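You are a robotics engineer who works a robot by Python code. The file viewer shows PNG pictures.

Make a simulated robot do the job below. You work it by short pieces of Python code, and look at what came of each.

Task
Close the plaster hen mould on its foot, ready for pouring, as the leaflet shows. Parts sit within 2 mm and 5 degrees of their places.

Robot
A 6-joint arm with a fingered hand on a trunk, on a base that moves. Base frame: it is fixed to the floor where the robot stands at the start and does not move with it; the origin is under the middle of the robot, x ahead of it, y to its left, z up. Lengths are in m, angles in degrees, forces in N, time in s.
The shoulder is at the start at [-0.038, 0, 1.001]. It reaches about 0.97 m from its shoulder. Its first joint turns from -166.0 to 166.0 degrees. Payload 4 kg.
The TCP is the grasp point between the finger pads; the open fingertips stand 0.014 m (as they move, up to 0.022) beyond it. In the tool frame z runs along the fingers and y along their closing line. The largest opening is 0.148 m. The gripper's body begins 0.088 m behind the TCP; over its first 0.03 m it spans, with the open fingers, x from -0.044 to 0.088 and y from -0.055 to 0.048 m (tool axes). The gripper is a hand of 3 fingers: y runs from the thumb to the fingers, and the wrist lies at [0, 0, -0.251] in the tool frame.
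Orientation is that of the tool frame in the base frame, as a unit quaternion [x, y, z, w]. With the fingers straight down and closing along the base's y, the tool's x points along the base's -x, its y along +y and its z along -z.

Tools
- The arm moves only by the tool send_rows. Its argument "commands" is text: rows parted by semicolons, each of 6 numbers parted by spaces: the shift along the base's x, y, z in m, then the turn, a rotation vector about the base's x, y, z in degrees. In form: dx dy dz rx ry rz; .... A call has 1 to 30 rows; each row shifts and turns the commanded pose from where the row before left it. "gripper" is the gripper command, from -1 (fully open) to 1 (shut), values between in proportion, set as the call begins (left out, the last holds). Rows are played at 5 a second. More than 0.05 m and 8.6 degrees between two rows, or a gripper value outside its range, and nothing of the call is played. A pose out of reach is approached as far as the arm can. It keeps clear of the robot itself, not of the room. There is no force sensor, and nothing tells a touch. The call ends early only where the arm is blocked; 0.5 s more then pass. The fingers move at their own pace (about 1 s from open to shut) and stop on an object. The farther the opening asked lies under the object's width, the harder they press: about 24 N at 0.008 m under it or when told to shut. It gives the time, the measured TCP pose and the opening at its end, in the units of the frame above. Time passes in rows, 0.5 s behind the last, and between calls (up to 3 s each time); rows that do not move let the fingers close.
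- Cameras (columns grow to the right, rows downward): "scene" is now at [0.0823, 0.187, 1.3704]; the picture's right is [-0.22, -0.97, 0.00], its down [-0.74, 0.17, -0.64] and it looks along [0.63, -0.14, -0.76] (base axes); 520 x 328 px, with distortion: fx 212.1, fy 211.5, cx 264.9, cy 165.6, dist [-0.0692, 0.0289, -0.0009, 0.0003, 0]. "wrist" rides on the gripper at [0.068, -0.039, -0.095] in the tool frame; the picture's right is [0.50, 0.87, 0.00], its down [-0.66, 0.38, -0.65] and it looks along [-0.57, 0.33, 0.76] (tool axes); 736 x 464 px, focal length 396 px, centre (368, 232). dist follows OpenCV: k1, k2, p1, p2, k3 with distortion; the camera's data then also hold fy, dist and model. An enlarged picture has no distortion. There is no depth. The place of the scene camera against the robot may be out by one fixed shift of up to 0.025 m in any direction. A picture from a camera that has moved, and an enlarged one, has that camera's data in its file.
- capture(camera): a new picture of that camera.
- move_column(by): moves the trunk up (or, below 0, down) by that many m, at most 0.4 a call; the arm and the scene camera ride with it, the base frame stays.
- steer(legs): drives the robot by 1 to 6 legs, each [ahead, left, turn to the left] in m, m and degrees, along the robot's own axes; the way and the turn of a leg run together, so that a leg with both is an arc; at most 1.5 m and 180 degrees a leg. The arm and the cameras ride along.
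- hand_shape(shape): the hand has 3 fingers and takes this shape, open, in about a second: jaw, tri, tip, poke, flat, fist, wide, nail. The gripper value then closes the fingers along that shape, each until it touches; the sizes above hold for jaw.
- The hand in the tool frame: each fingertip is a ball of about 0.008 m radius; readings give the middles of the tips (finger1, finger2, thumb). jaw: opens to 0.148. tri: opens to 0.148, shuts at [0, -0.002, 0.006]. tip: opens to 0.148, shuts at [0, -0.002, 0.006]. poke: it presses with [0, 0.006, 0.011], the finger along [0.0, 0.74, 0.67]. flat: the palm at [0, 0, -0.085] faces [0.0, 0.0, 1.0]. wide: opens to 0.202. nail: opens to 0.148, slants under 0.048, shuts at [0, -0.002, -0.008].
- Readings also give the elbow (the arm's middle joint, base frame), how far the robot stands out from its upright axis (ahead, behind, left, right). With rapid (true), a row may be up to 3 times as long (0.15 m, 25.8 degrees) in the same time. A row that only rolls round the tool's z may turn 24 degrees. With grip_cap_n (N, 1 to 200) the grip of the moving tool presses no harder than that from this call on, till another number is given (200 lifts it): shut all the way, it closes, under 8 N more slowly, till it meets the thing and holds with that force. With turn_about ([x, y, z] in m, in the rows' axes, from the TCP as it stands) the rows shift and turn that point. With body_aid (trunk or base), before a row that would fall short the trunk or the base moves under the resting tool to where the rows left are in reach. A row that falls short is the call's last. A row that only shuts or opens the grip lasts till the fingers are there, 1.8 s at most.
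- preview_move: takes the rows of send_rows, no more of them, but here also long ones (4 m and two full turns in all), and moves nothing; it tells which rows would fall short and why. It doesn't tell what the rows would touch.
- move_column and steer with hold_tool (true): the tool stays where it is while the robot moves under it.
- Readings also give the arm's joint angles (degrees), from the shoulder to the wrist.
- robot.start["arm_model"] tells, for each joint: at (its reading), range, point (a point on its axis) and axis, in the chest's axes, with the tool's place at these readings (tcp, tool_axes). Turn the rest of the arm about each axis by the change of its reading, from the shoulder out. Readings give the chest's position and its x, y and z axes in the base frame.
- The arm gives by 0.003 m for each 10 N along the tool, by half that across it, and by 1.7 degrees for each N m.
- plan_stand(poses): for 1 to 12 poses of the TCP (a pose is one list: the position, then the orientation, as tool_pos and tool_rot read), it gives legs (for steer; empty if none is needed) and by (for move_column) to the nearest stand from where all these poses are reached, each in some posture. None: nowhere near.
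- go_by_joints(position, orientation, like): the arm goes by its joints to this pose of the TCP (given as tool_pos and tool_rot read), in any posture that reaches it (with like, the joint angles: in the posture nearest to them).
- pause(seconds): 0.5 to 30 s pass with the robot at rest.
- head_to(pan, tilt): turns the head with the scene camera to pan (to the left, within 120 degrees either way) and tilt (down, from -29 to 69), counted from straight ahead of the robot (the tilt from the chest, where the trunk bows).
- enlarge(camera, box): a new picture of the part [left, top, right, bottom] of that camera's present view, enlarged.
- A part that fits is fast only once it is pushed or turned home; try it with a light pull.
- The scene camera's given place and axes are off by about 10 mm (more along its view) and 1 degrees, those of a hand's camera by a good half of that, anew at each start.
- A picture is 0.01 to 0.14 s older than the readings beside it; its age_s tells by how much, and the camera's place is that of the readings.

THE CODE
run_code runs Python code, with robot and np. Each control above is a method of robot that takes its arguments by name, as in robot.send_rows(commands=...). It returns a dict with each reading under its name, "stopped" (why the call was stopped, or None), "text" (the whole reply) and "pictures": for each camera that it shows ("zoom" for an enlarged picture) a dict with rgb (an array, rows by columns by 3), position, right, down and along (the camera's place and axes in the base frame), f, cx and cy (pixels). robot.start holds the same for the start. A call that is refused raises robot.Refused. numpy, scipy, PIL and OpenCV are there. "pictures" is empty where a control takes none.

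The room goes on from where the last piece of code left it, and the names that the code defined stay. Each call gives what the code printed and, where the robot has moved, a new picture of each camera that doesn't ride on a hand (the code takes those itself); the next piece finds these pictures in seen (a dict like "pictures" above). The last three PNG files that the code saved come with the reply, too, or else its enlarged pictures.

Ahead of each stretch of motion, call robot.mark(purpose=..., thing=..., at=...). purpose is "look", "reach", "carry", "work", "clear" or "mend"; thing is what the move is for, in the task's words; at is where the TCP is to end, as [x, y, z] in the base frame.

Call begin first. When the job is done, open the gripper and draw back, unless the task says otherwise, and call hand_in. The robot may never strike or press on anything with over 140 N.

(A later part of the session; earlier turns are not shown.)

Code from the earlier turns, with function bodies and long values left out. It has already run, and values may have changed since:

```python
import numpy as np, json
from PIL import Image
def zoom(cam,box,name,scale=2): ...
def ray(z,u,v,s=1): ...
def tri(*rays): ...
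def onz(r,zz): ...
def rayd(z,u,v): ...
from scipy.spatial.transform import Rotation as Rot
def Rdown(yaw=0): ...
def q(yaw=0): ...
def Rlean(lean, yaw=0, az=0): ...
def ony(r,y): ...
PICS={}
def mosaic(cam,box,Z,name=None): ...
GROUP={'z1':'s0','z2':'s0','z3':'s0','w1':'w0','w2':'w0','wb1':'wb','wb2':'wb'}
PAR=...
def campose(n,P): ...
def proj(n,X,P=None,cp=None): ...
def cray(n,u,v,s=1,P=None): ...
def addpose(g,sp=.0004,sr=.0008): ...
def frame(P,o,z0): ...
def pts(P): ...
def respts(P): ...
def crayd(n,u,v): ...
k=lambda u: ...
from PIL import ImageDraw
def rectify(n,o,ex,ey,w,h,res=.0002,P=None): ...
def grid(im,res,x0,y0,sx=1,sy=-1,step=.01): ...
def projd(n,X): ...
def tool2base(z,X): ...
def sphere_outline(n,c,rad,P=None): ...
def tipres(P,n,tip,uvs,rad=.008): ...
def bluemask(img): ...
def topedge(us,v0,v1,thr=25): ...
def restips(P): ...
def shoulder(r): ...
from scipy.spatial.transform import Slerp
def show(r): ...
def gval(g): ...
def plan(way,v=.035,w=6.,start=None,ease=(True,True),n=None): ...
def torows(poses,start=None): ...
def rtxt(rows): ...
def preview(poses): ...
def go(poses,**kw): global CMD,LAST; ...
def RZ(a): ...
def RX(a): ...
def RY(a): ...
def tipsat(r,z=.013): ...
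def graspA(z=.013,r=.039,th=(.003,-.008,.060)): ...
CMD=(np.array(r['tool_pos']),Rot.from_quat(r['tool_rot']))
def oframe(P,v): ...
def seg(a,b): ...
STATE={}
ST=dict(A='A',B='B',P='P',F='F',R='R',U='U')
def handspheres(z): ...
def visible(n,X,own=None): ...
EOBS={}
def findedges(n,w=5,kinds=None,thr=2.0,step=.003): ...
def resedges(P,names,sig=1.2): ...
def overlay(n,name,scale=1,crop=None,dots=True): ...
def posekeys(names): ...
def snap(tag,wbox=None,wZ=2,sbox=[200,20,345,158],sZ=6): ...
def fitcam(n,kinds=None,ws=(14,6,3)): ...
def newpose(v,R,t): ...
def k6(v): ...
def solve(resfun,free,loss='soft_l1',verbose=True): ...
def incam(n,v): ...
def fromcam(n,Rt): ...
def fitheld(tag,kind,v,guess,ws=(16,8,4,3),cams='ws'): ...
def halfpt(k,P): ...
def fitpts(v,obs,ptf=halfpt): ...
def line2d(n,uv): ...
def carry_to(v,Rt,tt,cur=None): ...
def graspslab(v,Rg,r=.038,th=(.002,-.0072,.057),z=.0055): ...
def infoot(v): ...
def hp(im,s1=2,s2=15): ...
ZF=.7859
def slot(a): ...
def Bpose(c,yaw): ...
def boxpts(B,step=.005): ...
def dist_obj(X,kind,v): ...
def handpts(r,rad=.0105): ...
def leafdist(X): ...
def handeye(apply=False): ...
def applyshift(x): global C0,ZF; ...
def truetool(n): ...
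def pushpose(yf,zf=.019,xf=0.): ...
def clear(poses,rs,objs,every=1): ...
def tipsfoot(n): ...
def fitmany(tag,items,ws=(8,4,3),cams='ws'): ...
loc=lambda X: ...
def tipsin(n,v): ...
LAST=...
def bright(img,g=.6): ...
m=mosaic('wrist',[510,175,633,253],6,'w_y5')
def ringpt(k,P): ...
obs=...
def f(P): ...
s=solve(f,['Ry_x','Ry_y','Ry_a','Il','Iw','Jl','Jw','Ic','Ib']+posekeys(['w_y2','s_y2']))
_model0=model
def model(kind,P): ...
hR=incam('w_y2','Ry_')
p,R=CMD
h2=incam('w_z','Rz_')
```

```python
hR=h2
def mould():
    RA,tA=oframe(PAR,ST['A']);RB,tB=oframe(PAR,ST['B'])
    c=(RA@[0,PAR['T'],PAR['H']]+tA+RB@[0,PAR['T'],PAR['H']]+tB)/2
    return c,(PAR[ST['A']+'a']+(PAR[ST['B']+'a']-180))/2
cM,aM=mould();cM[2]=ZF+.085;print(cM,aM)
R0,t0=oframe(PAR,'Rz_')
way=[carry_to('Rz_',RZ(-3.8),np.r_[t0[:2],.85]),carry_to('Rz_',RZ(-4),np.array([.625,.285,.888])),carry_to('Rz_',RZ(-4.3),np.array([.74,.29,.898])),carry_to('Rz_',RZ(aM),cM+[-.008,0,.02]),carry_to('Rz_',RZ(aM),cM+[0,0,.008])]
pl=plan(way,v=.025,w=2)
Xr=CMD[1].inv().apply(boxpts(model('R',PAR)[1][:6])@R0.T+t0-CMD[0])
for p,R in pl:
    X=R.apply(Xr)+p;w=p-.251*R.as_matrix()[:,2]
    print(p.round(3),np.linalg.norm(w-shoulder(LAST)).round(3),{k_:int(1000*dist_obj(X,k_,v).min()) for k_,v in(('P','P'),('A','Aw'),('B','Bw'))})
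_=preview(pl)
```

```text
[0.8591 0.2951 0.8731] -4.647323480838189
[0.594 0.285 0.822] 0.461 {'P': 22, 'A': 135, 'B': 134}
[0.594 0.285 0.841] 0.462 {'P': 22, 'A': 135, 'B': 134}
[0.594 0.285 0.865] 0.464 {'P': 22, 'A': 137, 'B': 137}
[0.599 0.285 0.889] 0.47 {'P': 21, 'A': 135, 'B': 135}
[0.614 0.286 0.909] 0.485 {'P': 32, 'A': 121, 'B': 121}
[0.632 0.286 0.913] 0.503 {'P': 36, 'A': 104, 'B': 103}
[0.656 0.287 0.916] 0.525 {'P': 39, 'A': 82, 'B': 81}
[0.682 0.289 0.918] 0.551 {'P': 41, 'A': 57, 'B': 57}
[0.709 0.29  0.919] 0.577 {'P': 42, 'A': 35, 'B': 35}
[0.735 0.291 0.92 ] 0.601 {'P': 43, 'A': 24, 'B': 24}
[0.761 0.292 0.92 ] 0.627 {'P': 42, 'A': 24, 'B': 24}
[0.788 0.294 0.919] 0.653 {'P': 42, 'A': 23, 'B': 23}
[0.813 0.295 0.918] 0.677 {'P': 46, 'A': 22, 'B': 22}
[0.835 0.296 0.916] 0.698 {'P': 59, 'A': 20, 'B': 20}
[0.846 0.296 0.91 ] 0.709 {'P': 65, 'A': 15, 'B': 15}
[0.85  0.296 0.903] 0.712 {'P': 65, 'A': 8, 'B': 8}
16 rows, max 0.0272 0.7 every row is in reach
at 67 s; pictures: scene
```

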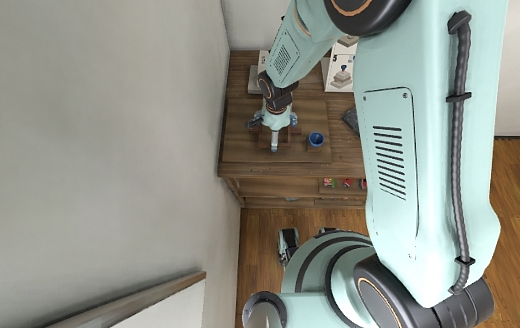

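```python
r=go(pl)
ST.pop('U');ST['R']='Rz_'
ns=snap('A1',sbox=[228,35,314,125])
for n in ns: STATE[n]['R']='R1'
newpose('R1',*fromcam('w_A1',hR))
overlay('w_A1','c.png')
fitheld('A1','R','R1',fromcam('w_A1',hR),ws=(14,6,3))
overlay('w_A1','a.png');overlay('s_A1','b.png',2,dots=False)
def inmould(v):
    R,t=oframe(PAR,v);Rf=RZ(aM);print(v,'in mould mm',(Rf.inv().apply(t-cM)*1000).round(2),'deg',(Rf.inv()*Rot.from_matrix(R)).as_euler('xyz',degrees=True).round(2))
inmould('R1');tipsin('w_A1','R1')
```

```text
t 70.7 pos [0.8494, 0.2975, 0.9015] rot [0.737, 0.675, 0.002, 0.006] gap 0.121 
tips [[0.062, 0.0322, 0.0064], [-0.0613, 0.0304, 0.0063], [0.0007, -0.0605, 0.0071]] 
q [-15.1, 64.3, 0.0, 32.2, -2.6, 75.4, 20.6] stopped None trunk [-0.269, 0.047]
err mm [-0.5  1.7 -1.4] deg [-0.02  0.25 -0.01]
R1x=0.8604±0.0001; R1y=0.2957±0.0001; R1z_=0.8796±0.0001; R1r=0.1145±0.1168; R1p=-1.7331±0.0773; R1a=-4.5648±0.0656
w_A1 [ 0.11 -0.85  0.48] [-0.19 -0.   -0.07] {'A': 27, 'P': 50, 'R': 199, 'B': 56} 0.29
s_A1 [-0.49 -0.01  0.43] [ 0.01 -0.01 -0.02] {'A': 101, 'P': 156, 'F': 132, 'R': 178, 'B': 82} 0.14
R1 in mould mm [1.19 0.71 6.46] deg [ 0.11 -1.73  0.08]
tips in R1 mm [[ 22.2  61.5  14.4]
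 [ 19.5 -61.8  15.6]
 [-70.9   0.9  15.9]]
at 71 s; pictures: scene, c.png, a.png, b.png
```

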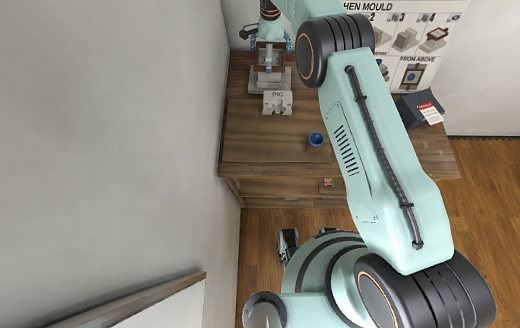

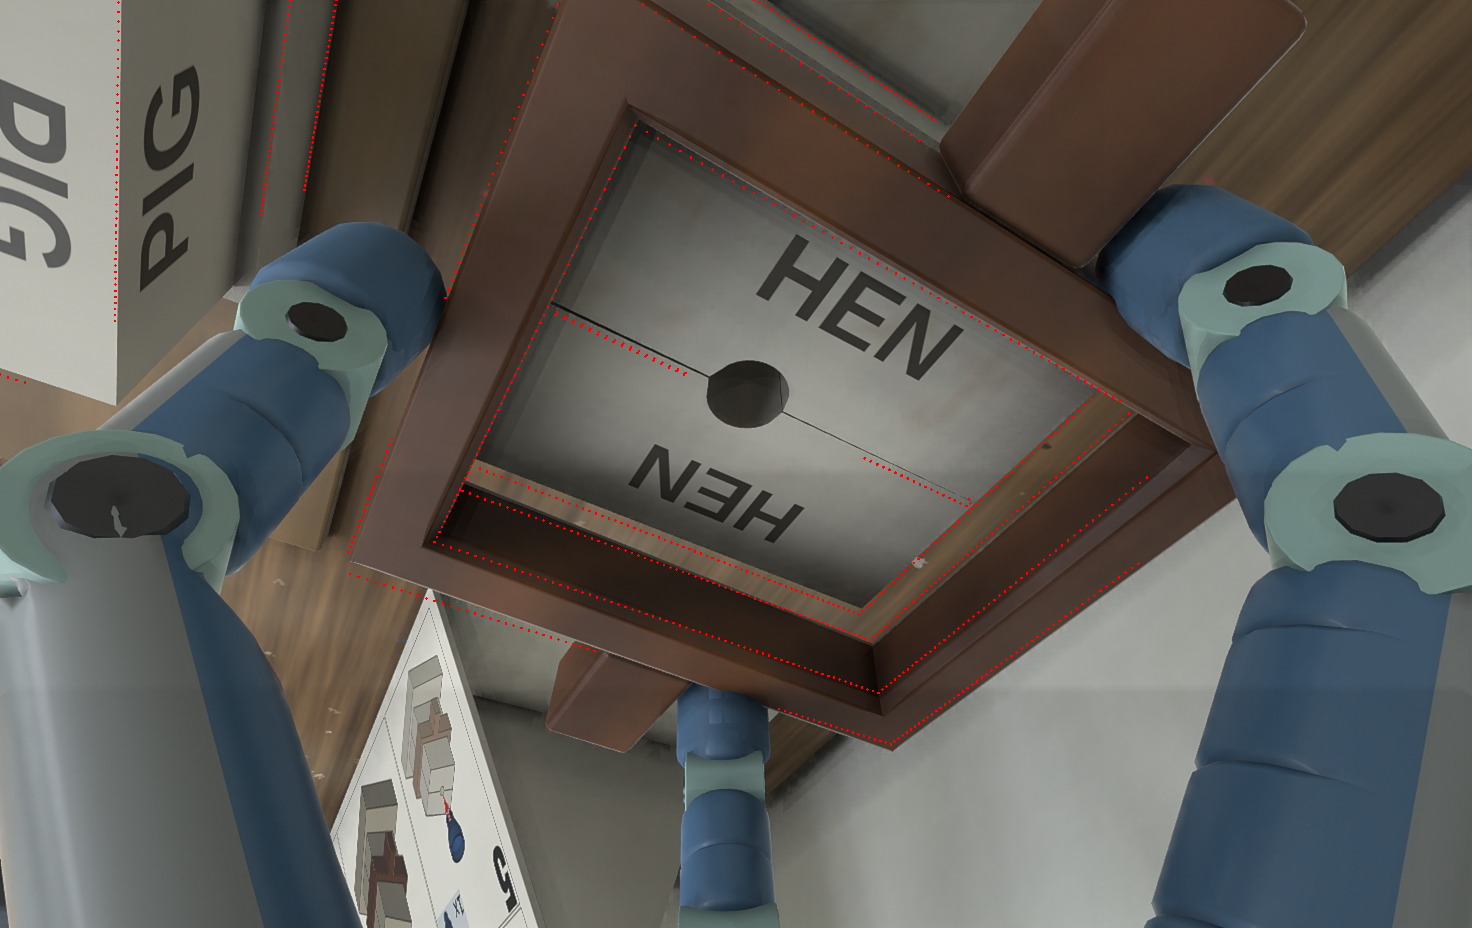

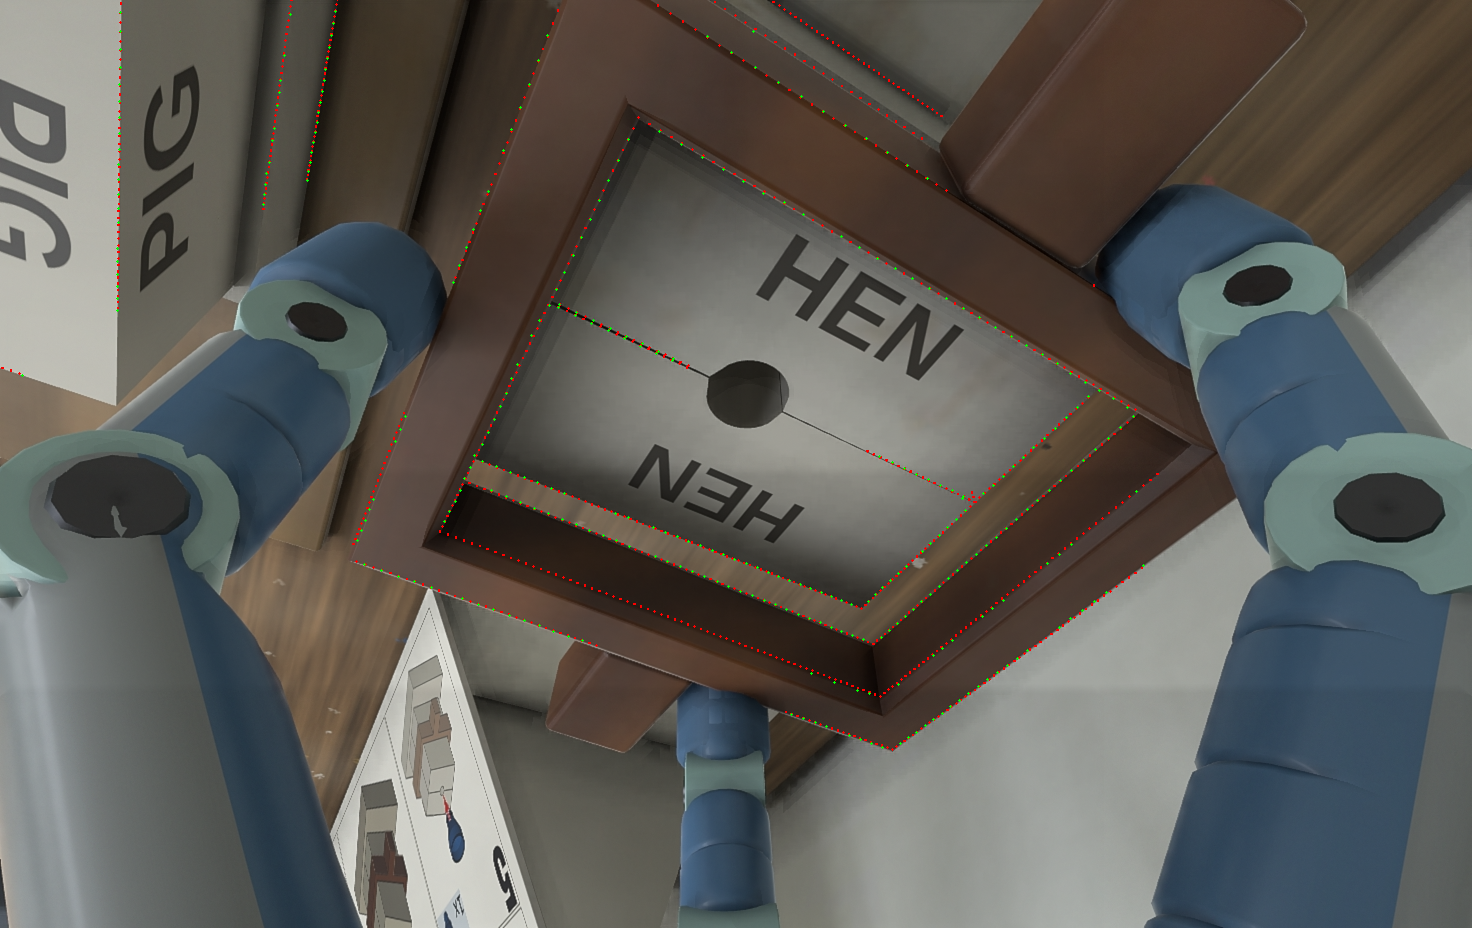

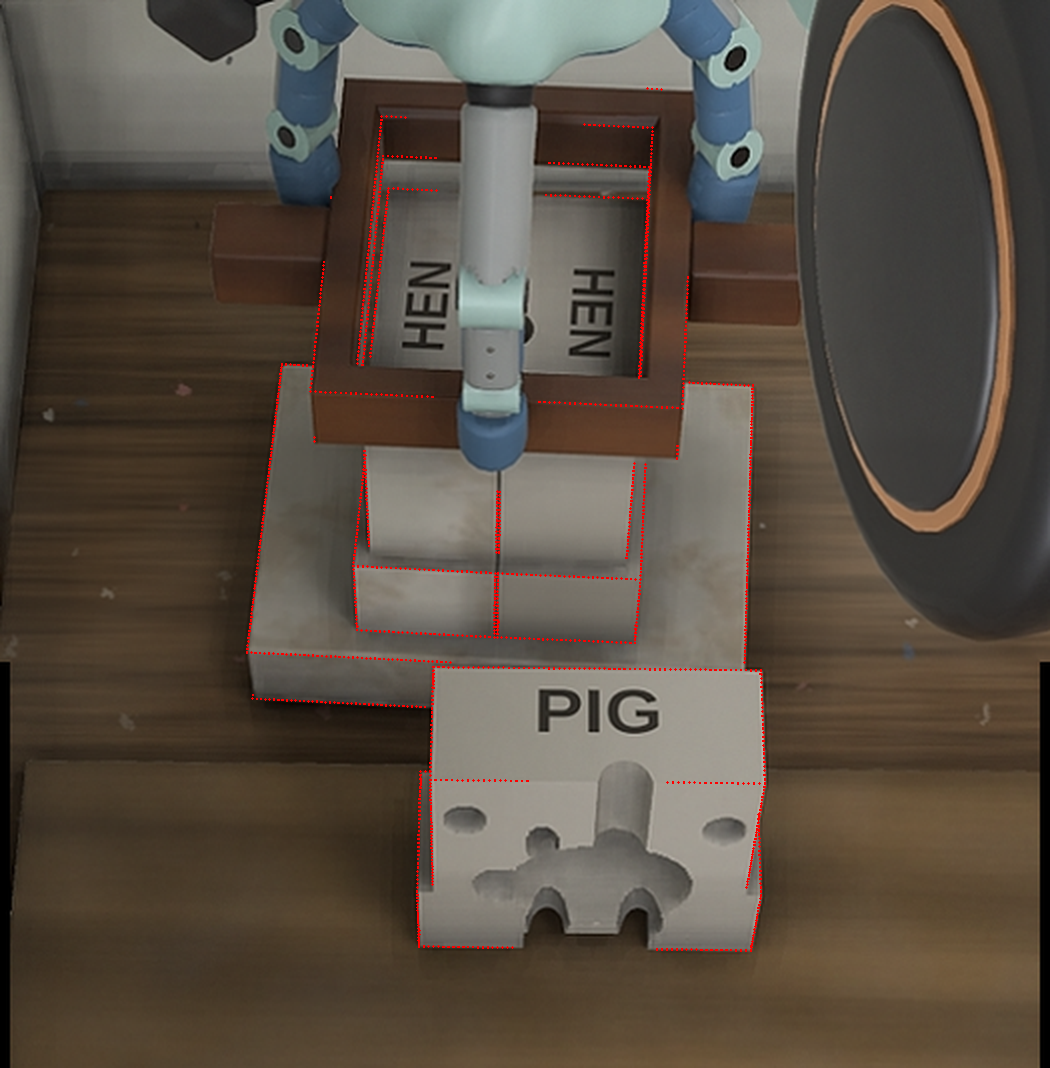

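```python
hR=incam('w_A1','R1')
p,R=CMD;d=RZ(aM).apply([-.0009,-.0007,0])
robot.mark(purpose='carry',thing='clamping ring',at=[float(x) for x in (p+d+[0,0,-.062]).round(4)])
r=go([(p+d+[0,0,-z_],R) for z_ in(.002,.006,.011,.017,.023,.027)])
ns=snap('A2',sbox=[228,35,314,125])
fitheld('A2','R','R2',fromcam('w_A2',hR),ws=(20,12,6,3))
overlay('w_A2','a.png');overlay('s_A2','b.png',2,dots=False)
inmould('R2');tipsin('w_A2','R2')
```

```text
t 72.2 pos [0.848, 0.2956, 0.8751] rot [0.737, 0.675, 0.002, 0.006] gap 0.121 
tips [[0.062, 0.0322, 0.0064], [-0.0611, 0.0312, 0.0066], [0.0007, -0.0605, 0.0071]] 
q [-15.0, 65.4, 0.0, 34.3, -2.6, 72.1, 20.6] stopped None trunk [-0.269, 0.047]
err mm [-0.9  0.4 -0.8] deg [-0.02  0.25 -0.01]
R2x=0.8591±0.0001; R2y=0.2950±0.0001; R2z_=0.8561±0.0001; R2r=0.9701±0.1068; R2p=0.6728±0.1036; R2a=-4.9853±0.0724
w_A2 [-0.62 -1.68  0.33] [-0.09 -0.16 -0.09] {'A': 79, 'P': 41, 'R': 145, 'B': 70} 0.42
s_A2 [-0.6   0.12  0.69] [-0.  0.  0.] {'A': 83, 'P': 160, 'F': 118, 'R': 85, 'B': 102} 0.14
R2 in mould mm [ -0.02  -0.13 -17.09] deg [ 0.97  0.67 -0.34]
tips in R2 mm [[ 21.3  61.4  11.9]
 [ 20.3 -61.7  14.6]
 [-71.3   0.   10.1]]
at 72 s; pictures: scene, a.png, b.png
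```

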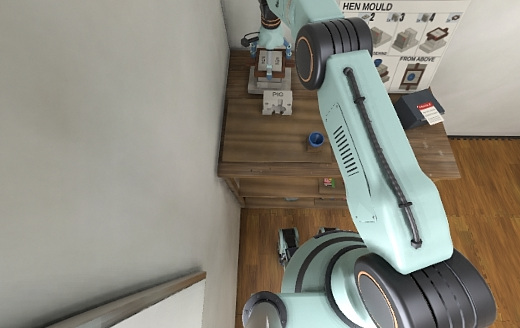

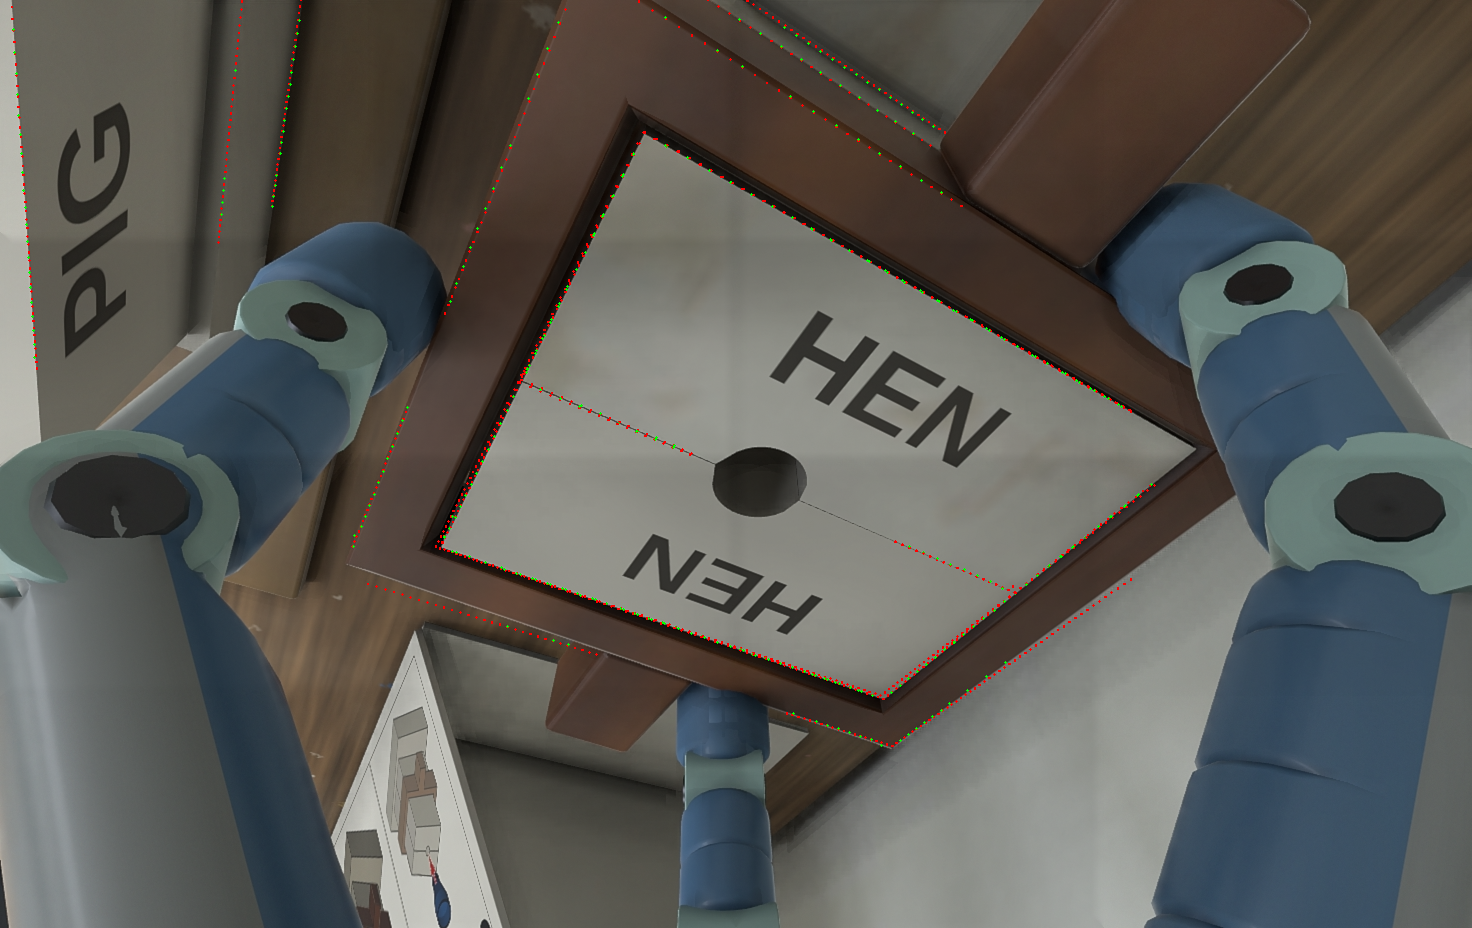

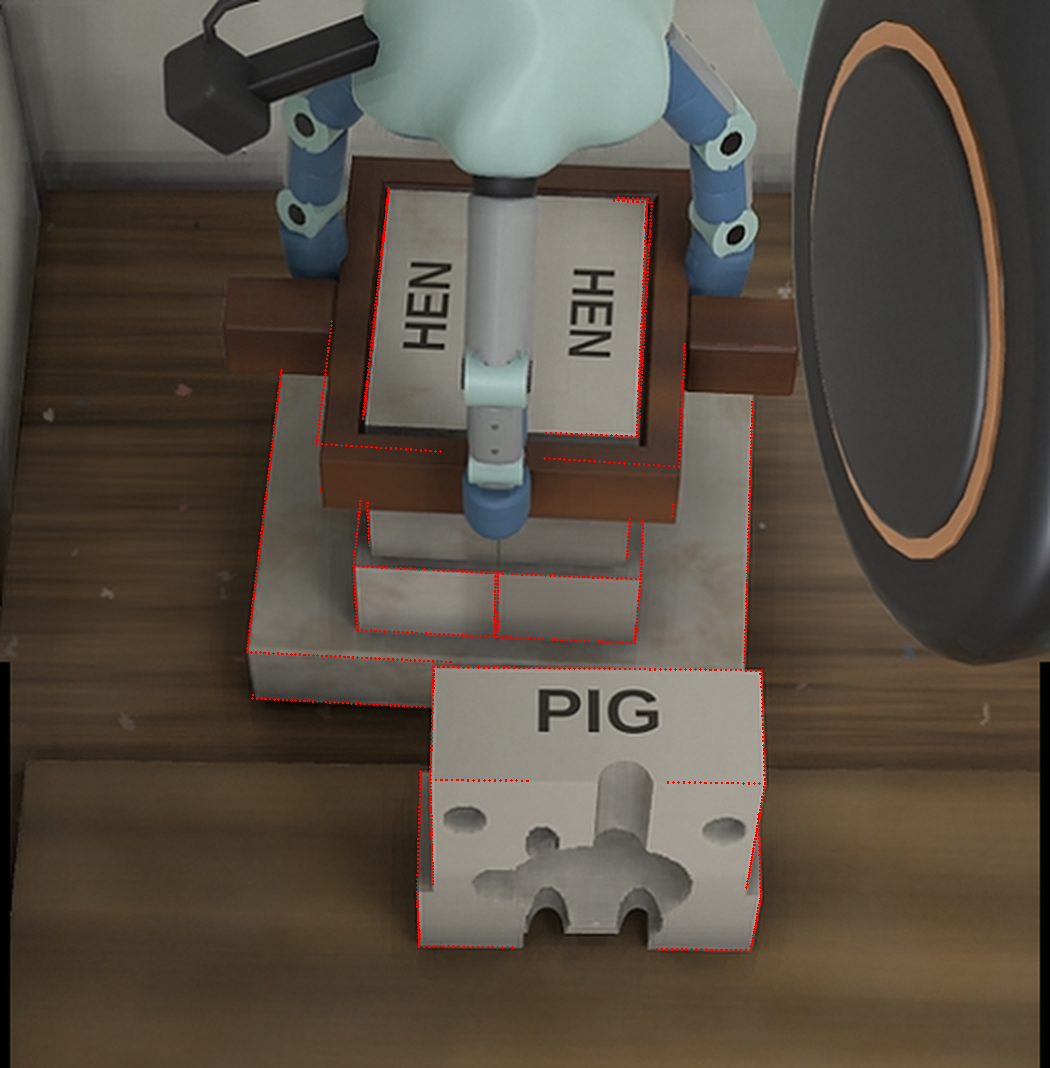

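```python
p,R=CMD
robot.mark(purpose='carry',thing='clamping ring',at=[float(x) for x in (p+[0,0,-.0355]).round(4)])
r=go([(p+[0,0,-z_],R) for z_ in(.004,.010,.017,.024,.029,.033,.0355)])
ns=snap('A3',sbox=[228,35,314,125])
for n in ns: STATE[n]['R']='R3'
newpose('R3',RZ(aM),cM+[0,0,-.055])
overlay('w_A3','c.png')
fitheld('A3','R','R3',(RZ(aM).as_matrix(),cM+[0,0,-.055]),ws=(12,6,3))
overlay('w_A3','a.png');overlay('s_A3','b.png',2,dots=False)
inmould('R3');tipsin('w_A3','R3')
```

```text
t 73.9 pos [0.848, 0.2955, 0.8396] rot [0.737, 0.675, 0.002, 0.006] gap 0.121 
tips [[0.062, 0.0322, 0.0064], [-0.0611, 0.0312, 0.0066], [0.0007, -0.0605, 0.0071]] 
q [-14.8, 68.5, 0.0, 33.7, -2.7, 69.6, 20.6] stopped None trunk [-0.269, 0.047]
err mm [-0.9  0.3 -0.8] deg [-0.02  0.25 -0.01]
R3x=0.8588±0.0001; R3y=0.2944±0.0001; R3z_=0.8183±0.0003; R3r=-0.0459±0.1383; R3p=-0.0605±0.2818; R3a=-4.9809±0.0777
w_A3 [0.77 0.45 0.1 ] [-0.22 -0.11 -0.11] {'A': 64, 'P': 32, 'F': 5, 'R': 100, 'B': 72} 0.29
s_A3 [-0.27  0.01  0.24] [-0.01 -0.    0.01] {'A': 55, 'P': 158, 'F': 89, 'R': 57, 'B': 56} 0.13
R3 in mould mm [ -0.25  -0.77 -54.82] deg [-0.05 -0.06 -0.33]
tips in R3 mm [[ 21.9  61.7  14.8]
 [ 20.8 -61.4  15.4]
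 [-70.9   0.4  13.2]]
at 74 s; pictures: scene, c.png, a.png, b.png
```

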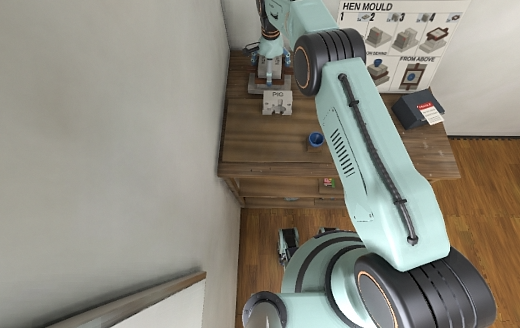

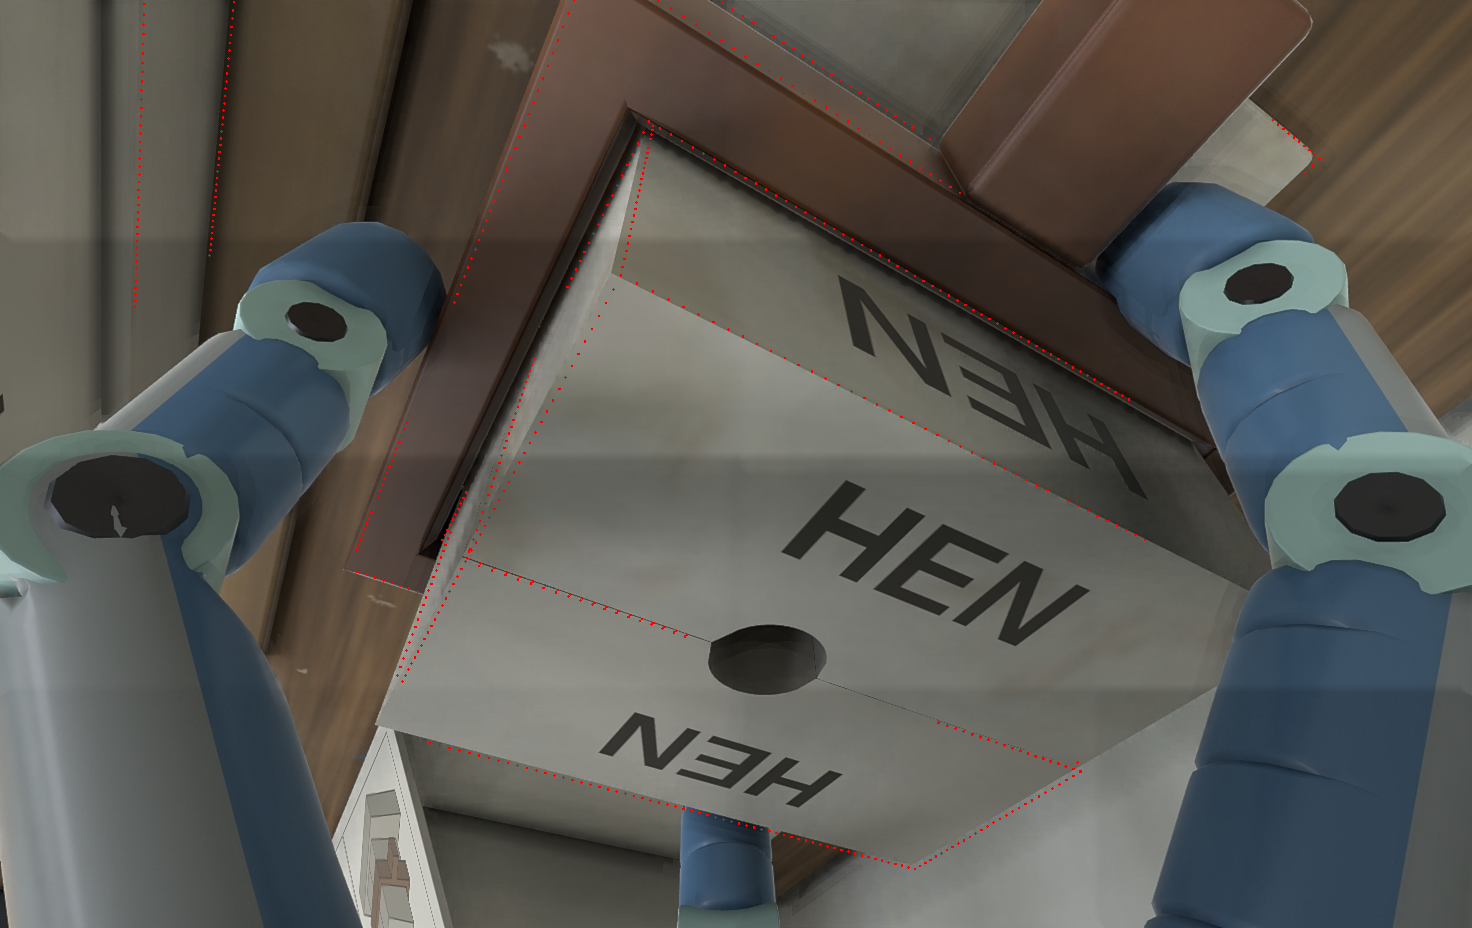

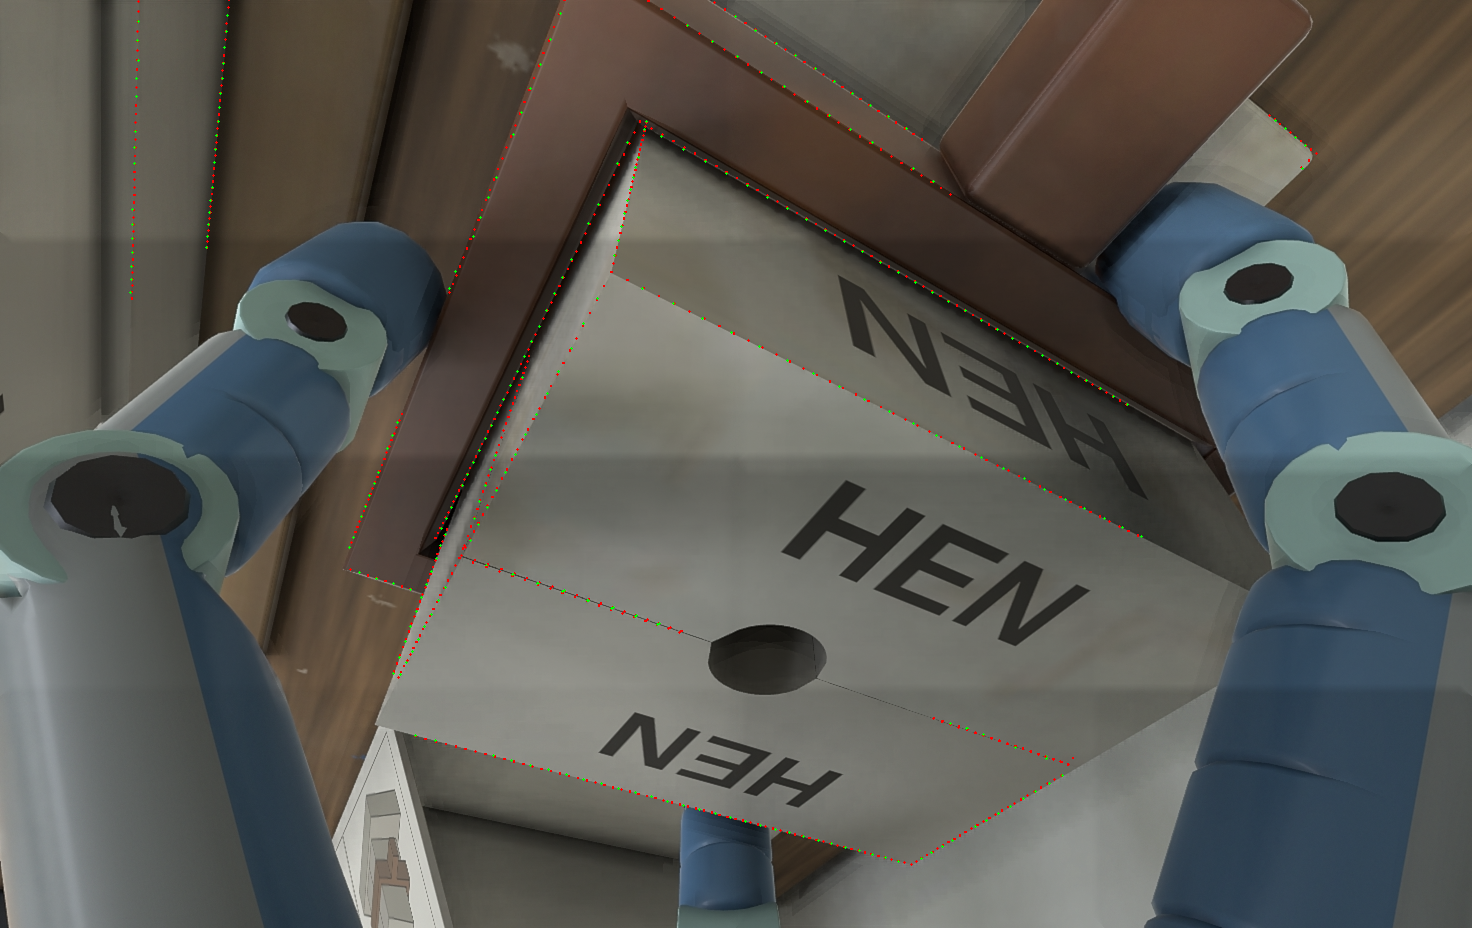

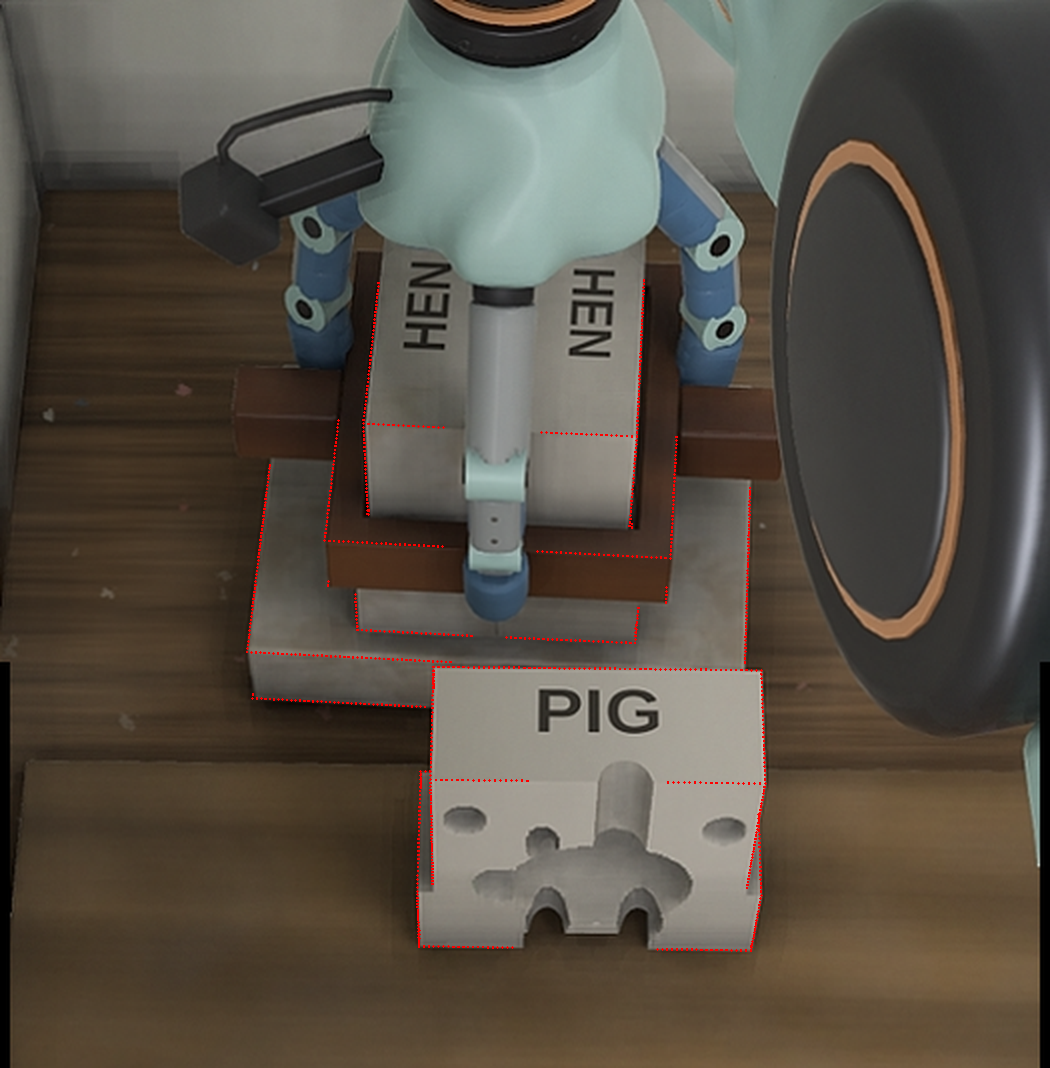

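```python
U0=np.array([PAR['Ux'],PAR['Uy'],PAR['zb']+PAR['UH']]);print(U0)
def sideview(n,c,w=.07,h=.07,res=.0001,top=.012):
    o=campose(n,PAR)[0];d=c-o;d[2]=0;d/=np.linalg.norm(d);ex=np.array([d[1],-d[0],0])
    return grid(rectify(n,c-ex*w/2+[0,0,top],ex,[0,0,-1],w,h,res),res,-w/2,top,step=.005)
def circ(d,n,c,rad,col,s=1):
    th=np.linspace(0,2*np.pi,90);uv=(proj(n,c+rad*np.c_[np.cos(th),np.sin(th),0*th])+.5)*s-.5
    for u,v in uv: d.ellipse([u-1,v-1,u+1,v+1],fill=col)
prof=[(0,.025,'red'),(.010,.025,'yellow'),(.032,.012,'lime'),(.035,.012,'magenta')]
out=[]
for n,box,s in(('w1',(350,60,530,220),4),('w_z',(290,670,490,900),3),('z3',(210,190,330,300),6)):
    im=Image.fromarray(bright(PICS[n]['rgb'],.75));im=im.resize((im.width*s,im.height*s),Image.LANCZOS);d=ImageDraw.Draw(im)
    for dz,rad,col in prof: circ(d,n,U0-[0,0,dz],rad,col,s)
    out.append(im.crop([b*s for b in box]))
W_=Image.new('RGB',(sum(i.width for i in out),max(i.height for i in out)));x_=0
for i in out: W_.paste(i,(x_,0));x_+=i.width
W_.save('a.png')
for n in('w_w','w_A2','w_A3'):
    o=cM+RZ(aM).apply([.01,.018,0])
    out.append(grid(rectify(n,o,RZ(aM).apply([0,-1,0]),RZ(aM).apply([-1,0,0]),.036,.036,.00008),.00008,.018,.01,sx=-1,sy=-1,step=.004))
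Image.fromarray(np.hstack(out[3:])).save('b.png')
print('block top',tri(cray('z3',629,582,2),cray('w1',637,63,1.5))[0][2]-U0[2])
```

```text
[0.5561 0.1468 0.825 ]
block top -0.03751472743563511
at 74 s; pictures: b.png
```

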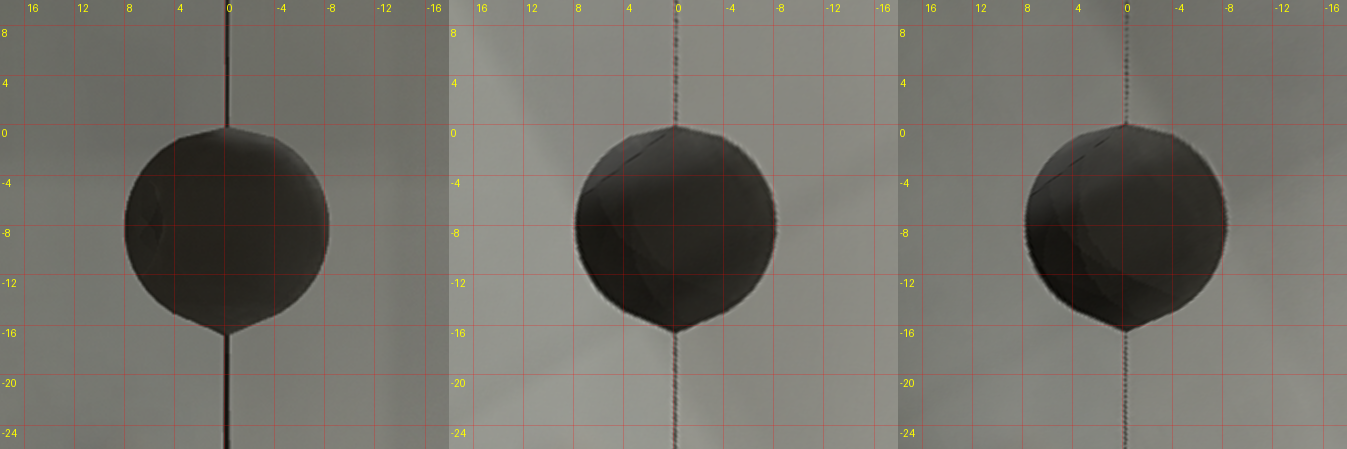

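View /workdir/runs/start0/a.png

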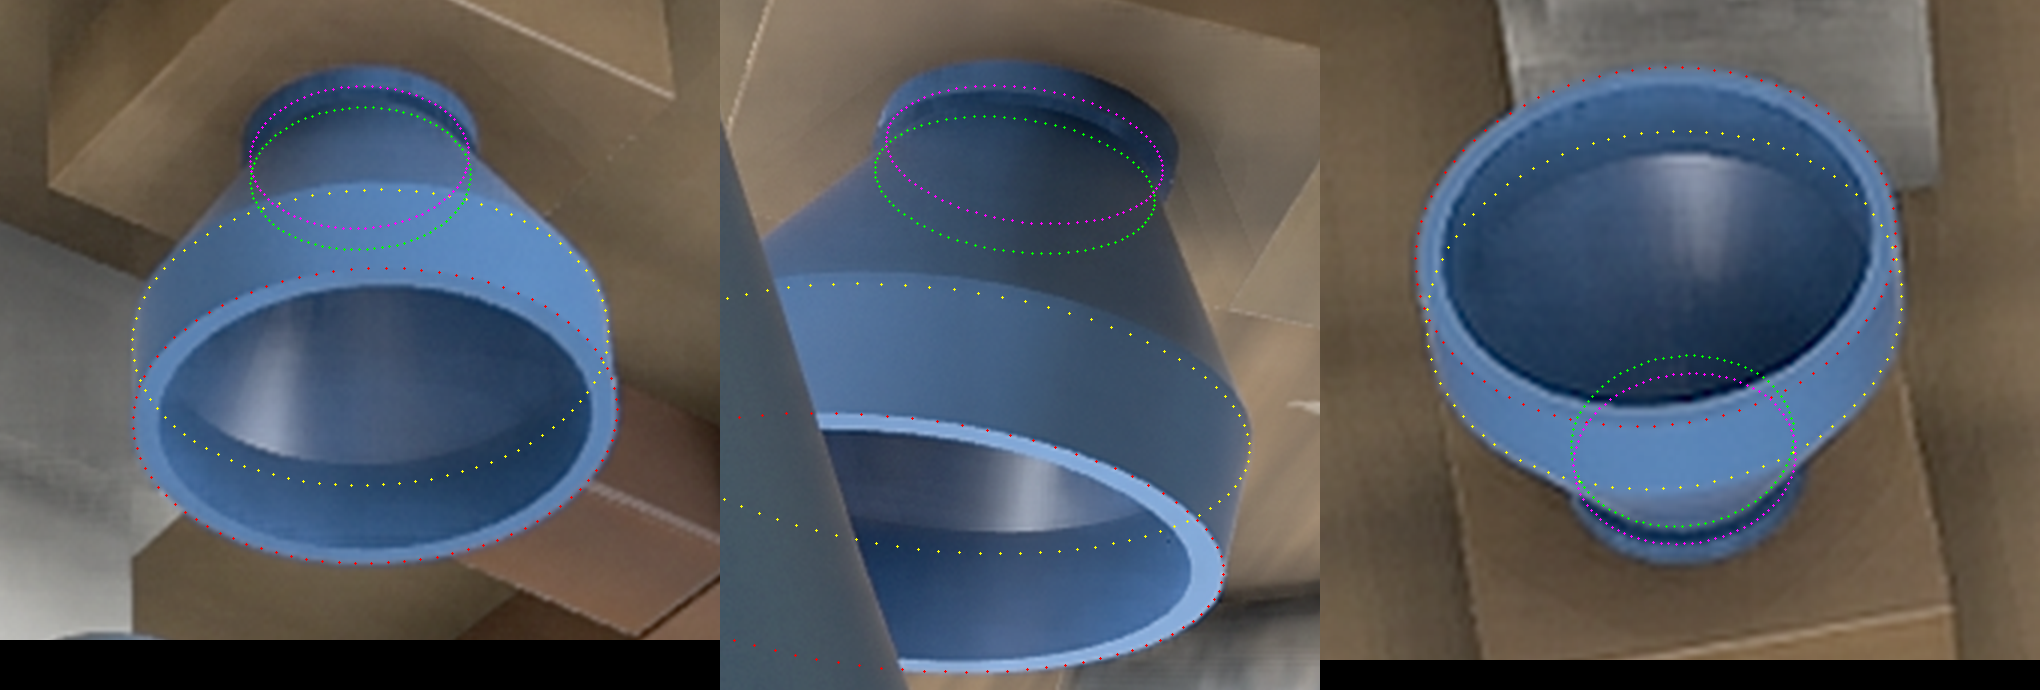

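```python
hole=cM+RZ(aM).apply([-.0081,-.0001,0]);print(hole)
Rfun=Rlean(4,-154,15)
tt=Rfun.apply(tipsat(.032,.006));c=-tt.mean(0)+[0,0,-.0055];print(tt+c)
gU=(U0+c+[0,0,.0007],Rfun);print(gU[0])
p,R=CMD
rel=[(p,R)]*2+plan([(p+[-.001,0,.04],R),(p+[-.012,0,.075],R)],v=.025,ease=(True,True))
app=plan([(np.array([.76,.26,.925]),Slerp([0,1],Rot.concatenate([R,Rfun]))(.3)),(np.array([.62,.18,.905]),Slerp([0,1],Rot.concatenate([R,Rfun]))(.85)),(gU[0]+[.004,.002,.045],Rfun),(gU[0],Rfun)],v=.03,w=6,start=rel[-1])
objs=[('A','Aw'),('B','Bw'),('R','R3'),('P','P'),('U','U')]
clear(rel,[.075,.082],objs);print();clear(app,[.082,.07,.06,.05,.043],objs)
_=preview(rel+app)
```

```text
[0.851  0.2957 0.8731]
[[ 0.0319 -0.0023 -0.0034]
 [-0.0178 -0.0265 -0.0072]
 [-0.014   0.0288 -0.0059]]
[0.5557 0.1467 0.8262]
0 [0.849 0.295 0.84 ] reach 0.711 {'Aw': 6, 'Bw': 7, 'R3': -1, 'P': 30, 'U': 222} leaf 144
1 [0.849 0.295 0.84 ] reach 0.711 {'Aw': 7, 'Bw': 8, 'R3': 4, 'P': 23, 'U': 217} leaf 138
2 [0.849 0.295 0.847] reach 0.711 {'Aw': 9, 'Bw': 11, 'R3': 5, 'P': 23, 'U': 217} leaf 138
3 [0.849 0.295 0.861] reach 0.71 {'Aw': 13, 'Bw': 15, 'R3': 13, 'P': 22, 'U': 218} leaf 138
4 [0.848 0.295 0.88 ] reach 0.709 {'Aw': 17, 'Bw': 19, 'R3': 29, 'P': 27, 'U': 221} leaf 138
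5 [0.844 0.295 0.898] reach 0.706 {'Aw': 23, 'Bw': 25, 'R3': 46, 'P': 36, 'U': 222} leaf 138
6 [0.839 0.295 0.91 ] reach 0.702 {'Aw': 31, 'Bw': 34, 'R3': 57, 'P': 43, 'U': 222} leaf 138
7 [0.837 0.295 0.915] reach 0.7 {'Aw': 35, 'Bw': 38, 'R3': 62, 'P': 47, 'U': 222} leaf 138

0 [0.828 0.292 0.917] reach 0.691 {'Aw': 34, 'Bw': 43, 'R3': 64, 'P': 46, 'U': 216} leaf 133
1 [0.81  0.284 0.921] reach 0.67 {'Aw': 32, 'Bw': 46, 'R3': 67, 'P': 49, 'U': 211} leaf 137
2 [0.785 0.272 0.924] reach 0.643 {'Aw': 36, 'Bw': 38, 'R3': 74, 'P': 52, 'U': 199} leaf 142
3 [0.76  0.26  0.925] reach 0.615 {'Aw': 39, 'Bw': 38, 'R3': 72, 'P': 53, 'U': 184} leaf 149
4 [0.736 0.247 0.924] reach 0.586 {'Aw': 56, 'Bw': 47, 'R3': 74, 'P': 52, 'U': 167} leaf 164
5 [0.711 0.233 0.922] reach 0.558 {'Aw': 78, 'Bw': 61, 'R3': 80, 'P': 52, 'U': 145} leaf 180
6 [0.686 0.218 0.919] reach 0.529 {'Aw': 103, 'Bw': 82, 'R3': 90, 'P': 50, 'U': 121} leaf 196
7 [0.662 0.204 0.914] reach 0.5 {'Aw': 129, 'Bw': 106, 'R3': 107, 'P': 46, 'U': 97} leaf 199
8 [0.637 0.19  0.909] reach 0.472 {'Aw': 156, 'Bw': 131, 'R3': 128, 'P': 47, 'U': 77} leaf 202
9 [0.613 0.177 0.903] reach 0.445 {'Aw': 183, 'Bw': 157, 'R3': 151, 'P': 59, 'U': 62} leaf 211
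10 [0.585 0.162 0.893] reach 0.414 {'Aw': 212, 'Bw': 186, 'R3': 178, 'P': 81, 'U': 50} leaf 226
11 [0.564 0.151 0.878] reach 0.39 {'Aw': 224, 'Bw': 208, 'R3': 198, 'P': 101, 'U': 36} leaf 238
12 [0.557 0.148 0.858] reach 0.383 {'Aw': 221, 'Bw': 206, 'R3': 200, 'P': 103, 'U': 16} leaf 238
13 [0.556 0.147 0.836] reach 0.383 {'Aw': 216, 'Bw': 201, 'R3': 197, 'P': 101, 'U': 0} leaf 234
14 [0.556 0.147 0.826] reach 0.384 {'Aw': 214, 'Bw': 198, 'R3': 194, 'P': 96, 'U': 0} leaf 232
23 rows, max 0.0332 5.7 every row is in reach
at 74 s; pictures: scene
```

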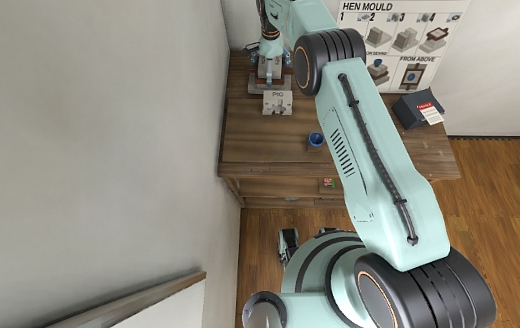

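```python
robot.mark(purpose='clear',thing='clamping ring',at=[float(x) for x in rel[-1][0].round(4)])
r=go(rel,gripper=-1,grip_cap_n=200)
ST['R']='R3'
ns=snap('B0',sbox=[228,35,314,125])
robot.mark(purpose='reach',thing='funnel',at=[float(x) for x in gU[0].round(4)])
r=go(app,gripper=gval(.070))
ST['U']='U'
ns=snap('B1',sbox=[228,45,345,165])
fitcam('w_B1',ws=(14,6,3))
overlay('w_B1','a.png');overlay('s_B1','b.png',2,dots=False);overlay('w_B0','c.png')
tipsin('w_B1','U')
```

```text
t 77.0 pos [0.8353, 0.2946, 0.9142] rot [0.738, 0.675, 0.004, 0.006] gap 0.1478 
tips [[0.071, 0.0415, 0.0065], [-0.0704, 0.0411, 0.0056], [0.0, -0.0822, 0.0064]] 
q [-15.3, 58.6, 0.0, 41.7, -2.7, 71.4, 21.0] stopped None trunk [-0.269, 0.047]
err mm [-1.6 -0.6 -1.2] deg [ 0.13  0.08 -0.09]
t 80.5 pos [0.5538, 0.1453, 0.8248] rot [0.974, 0.224, 0.032, -0.003] gap 0.0694 
tips [[0.0375, 0.0208, 0.006], [-0.0372, 0.0224, 0.0061], [0.0001, -0.0415, 0.0054]] 
q [-4.0, 28.5, 0.0, 128.2, 1.2, 11.7, 66.9] stopped None trunk [-0.269, 0.047]
err mm [-1.9 -1.3 -1.4] deg [ 0.13  0.37 -0.09]
w_B1 [-0.94 -0.3  -0.58] [ 0.01  0.01 -0.01] {'U': 70} 0.07
tips in U mm [[ 41.3  -2.9  51.3]
 [-25.1 -37.   46.4]
 [-19.5  36.8  48.8]]
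at 80 s; pictures: scene, a.png, b.png, c.png
```

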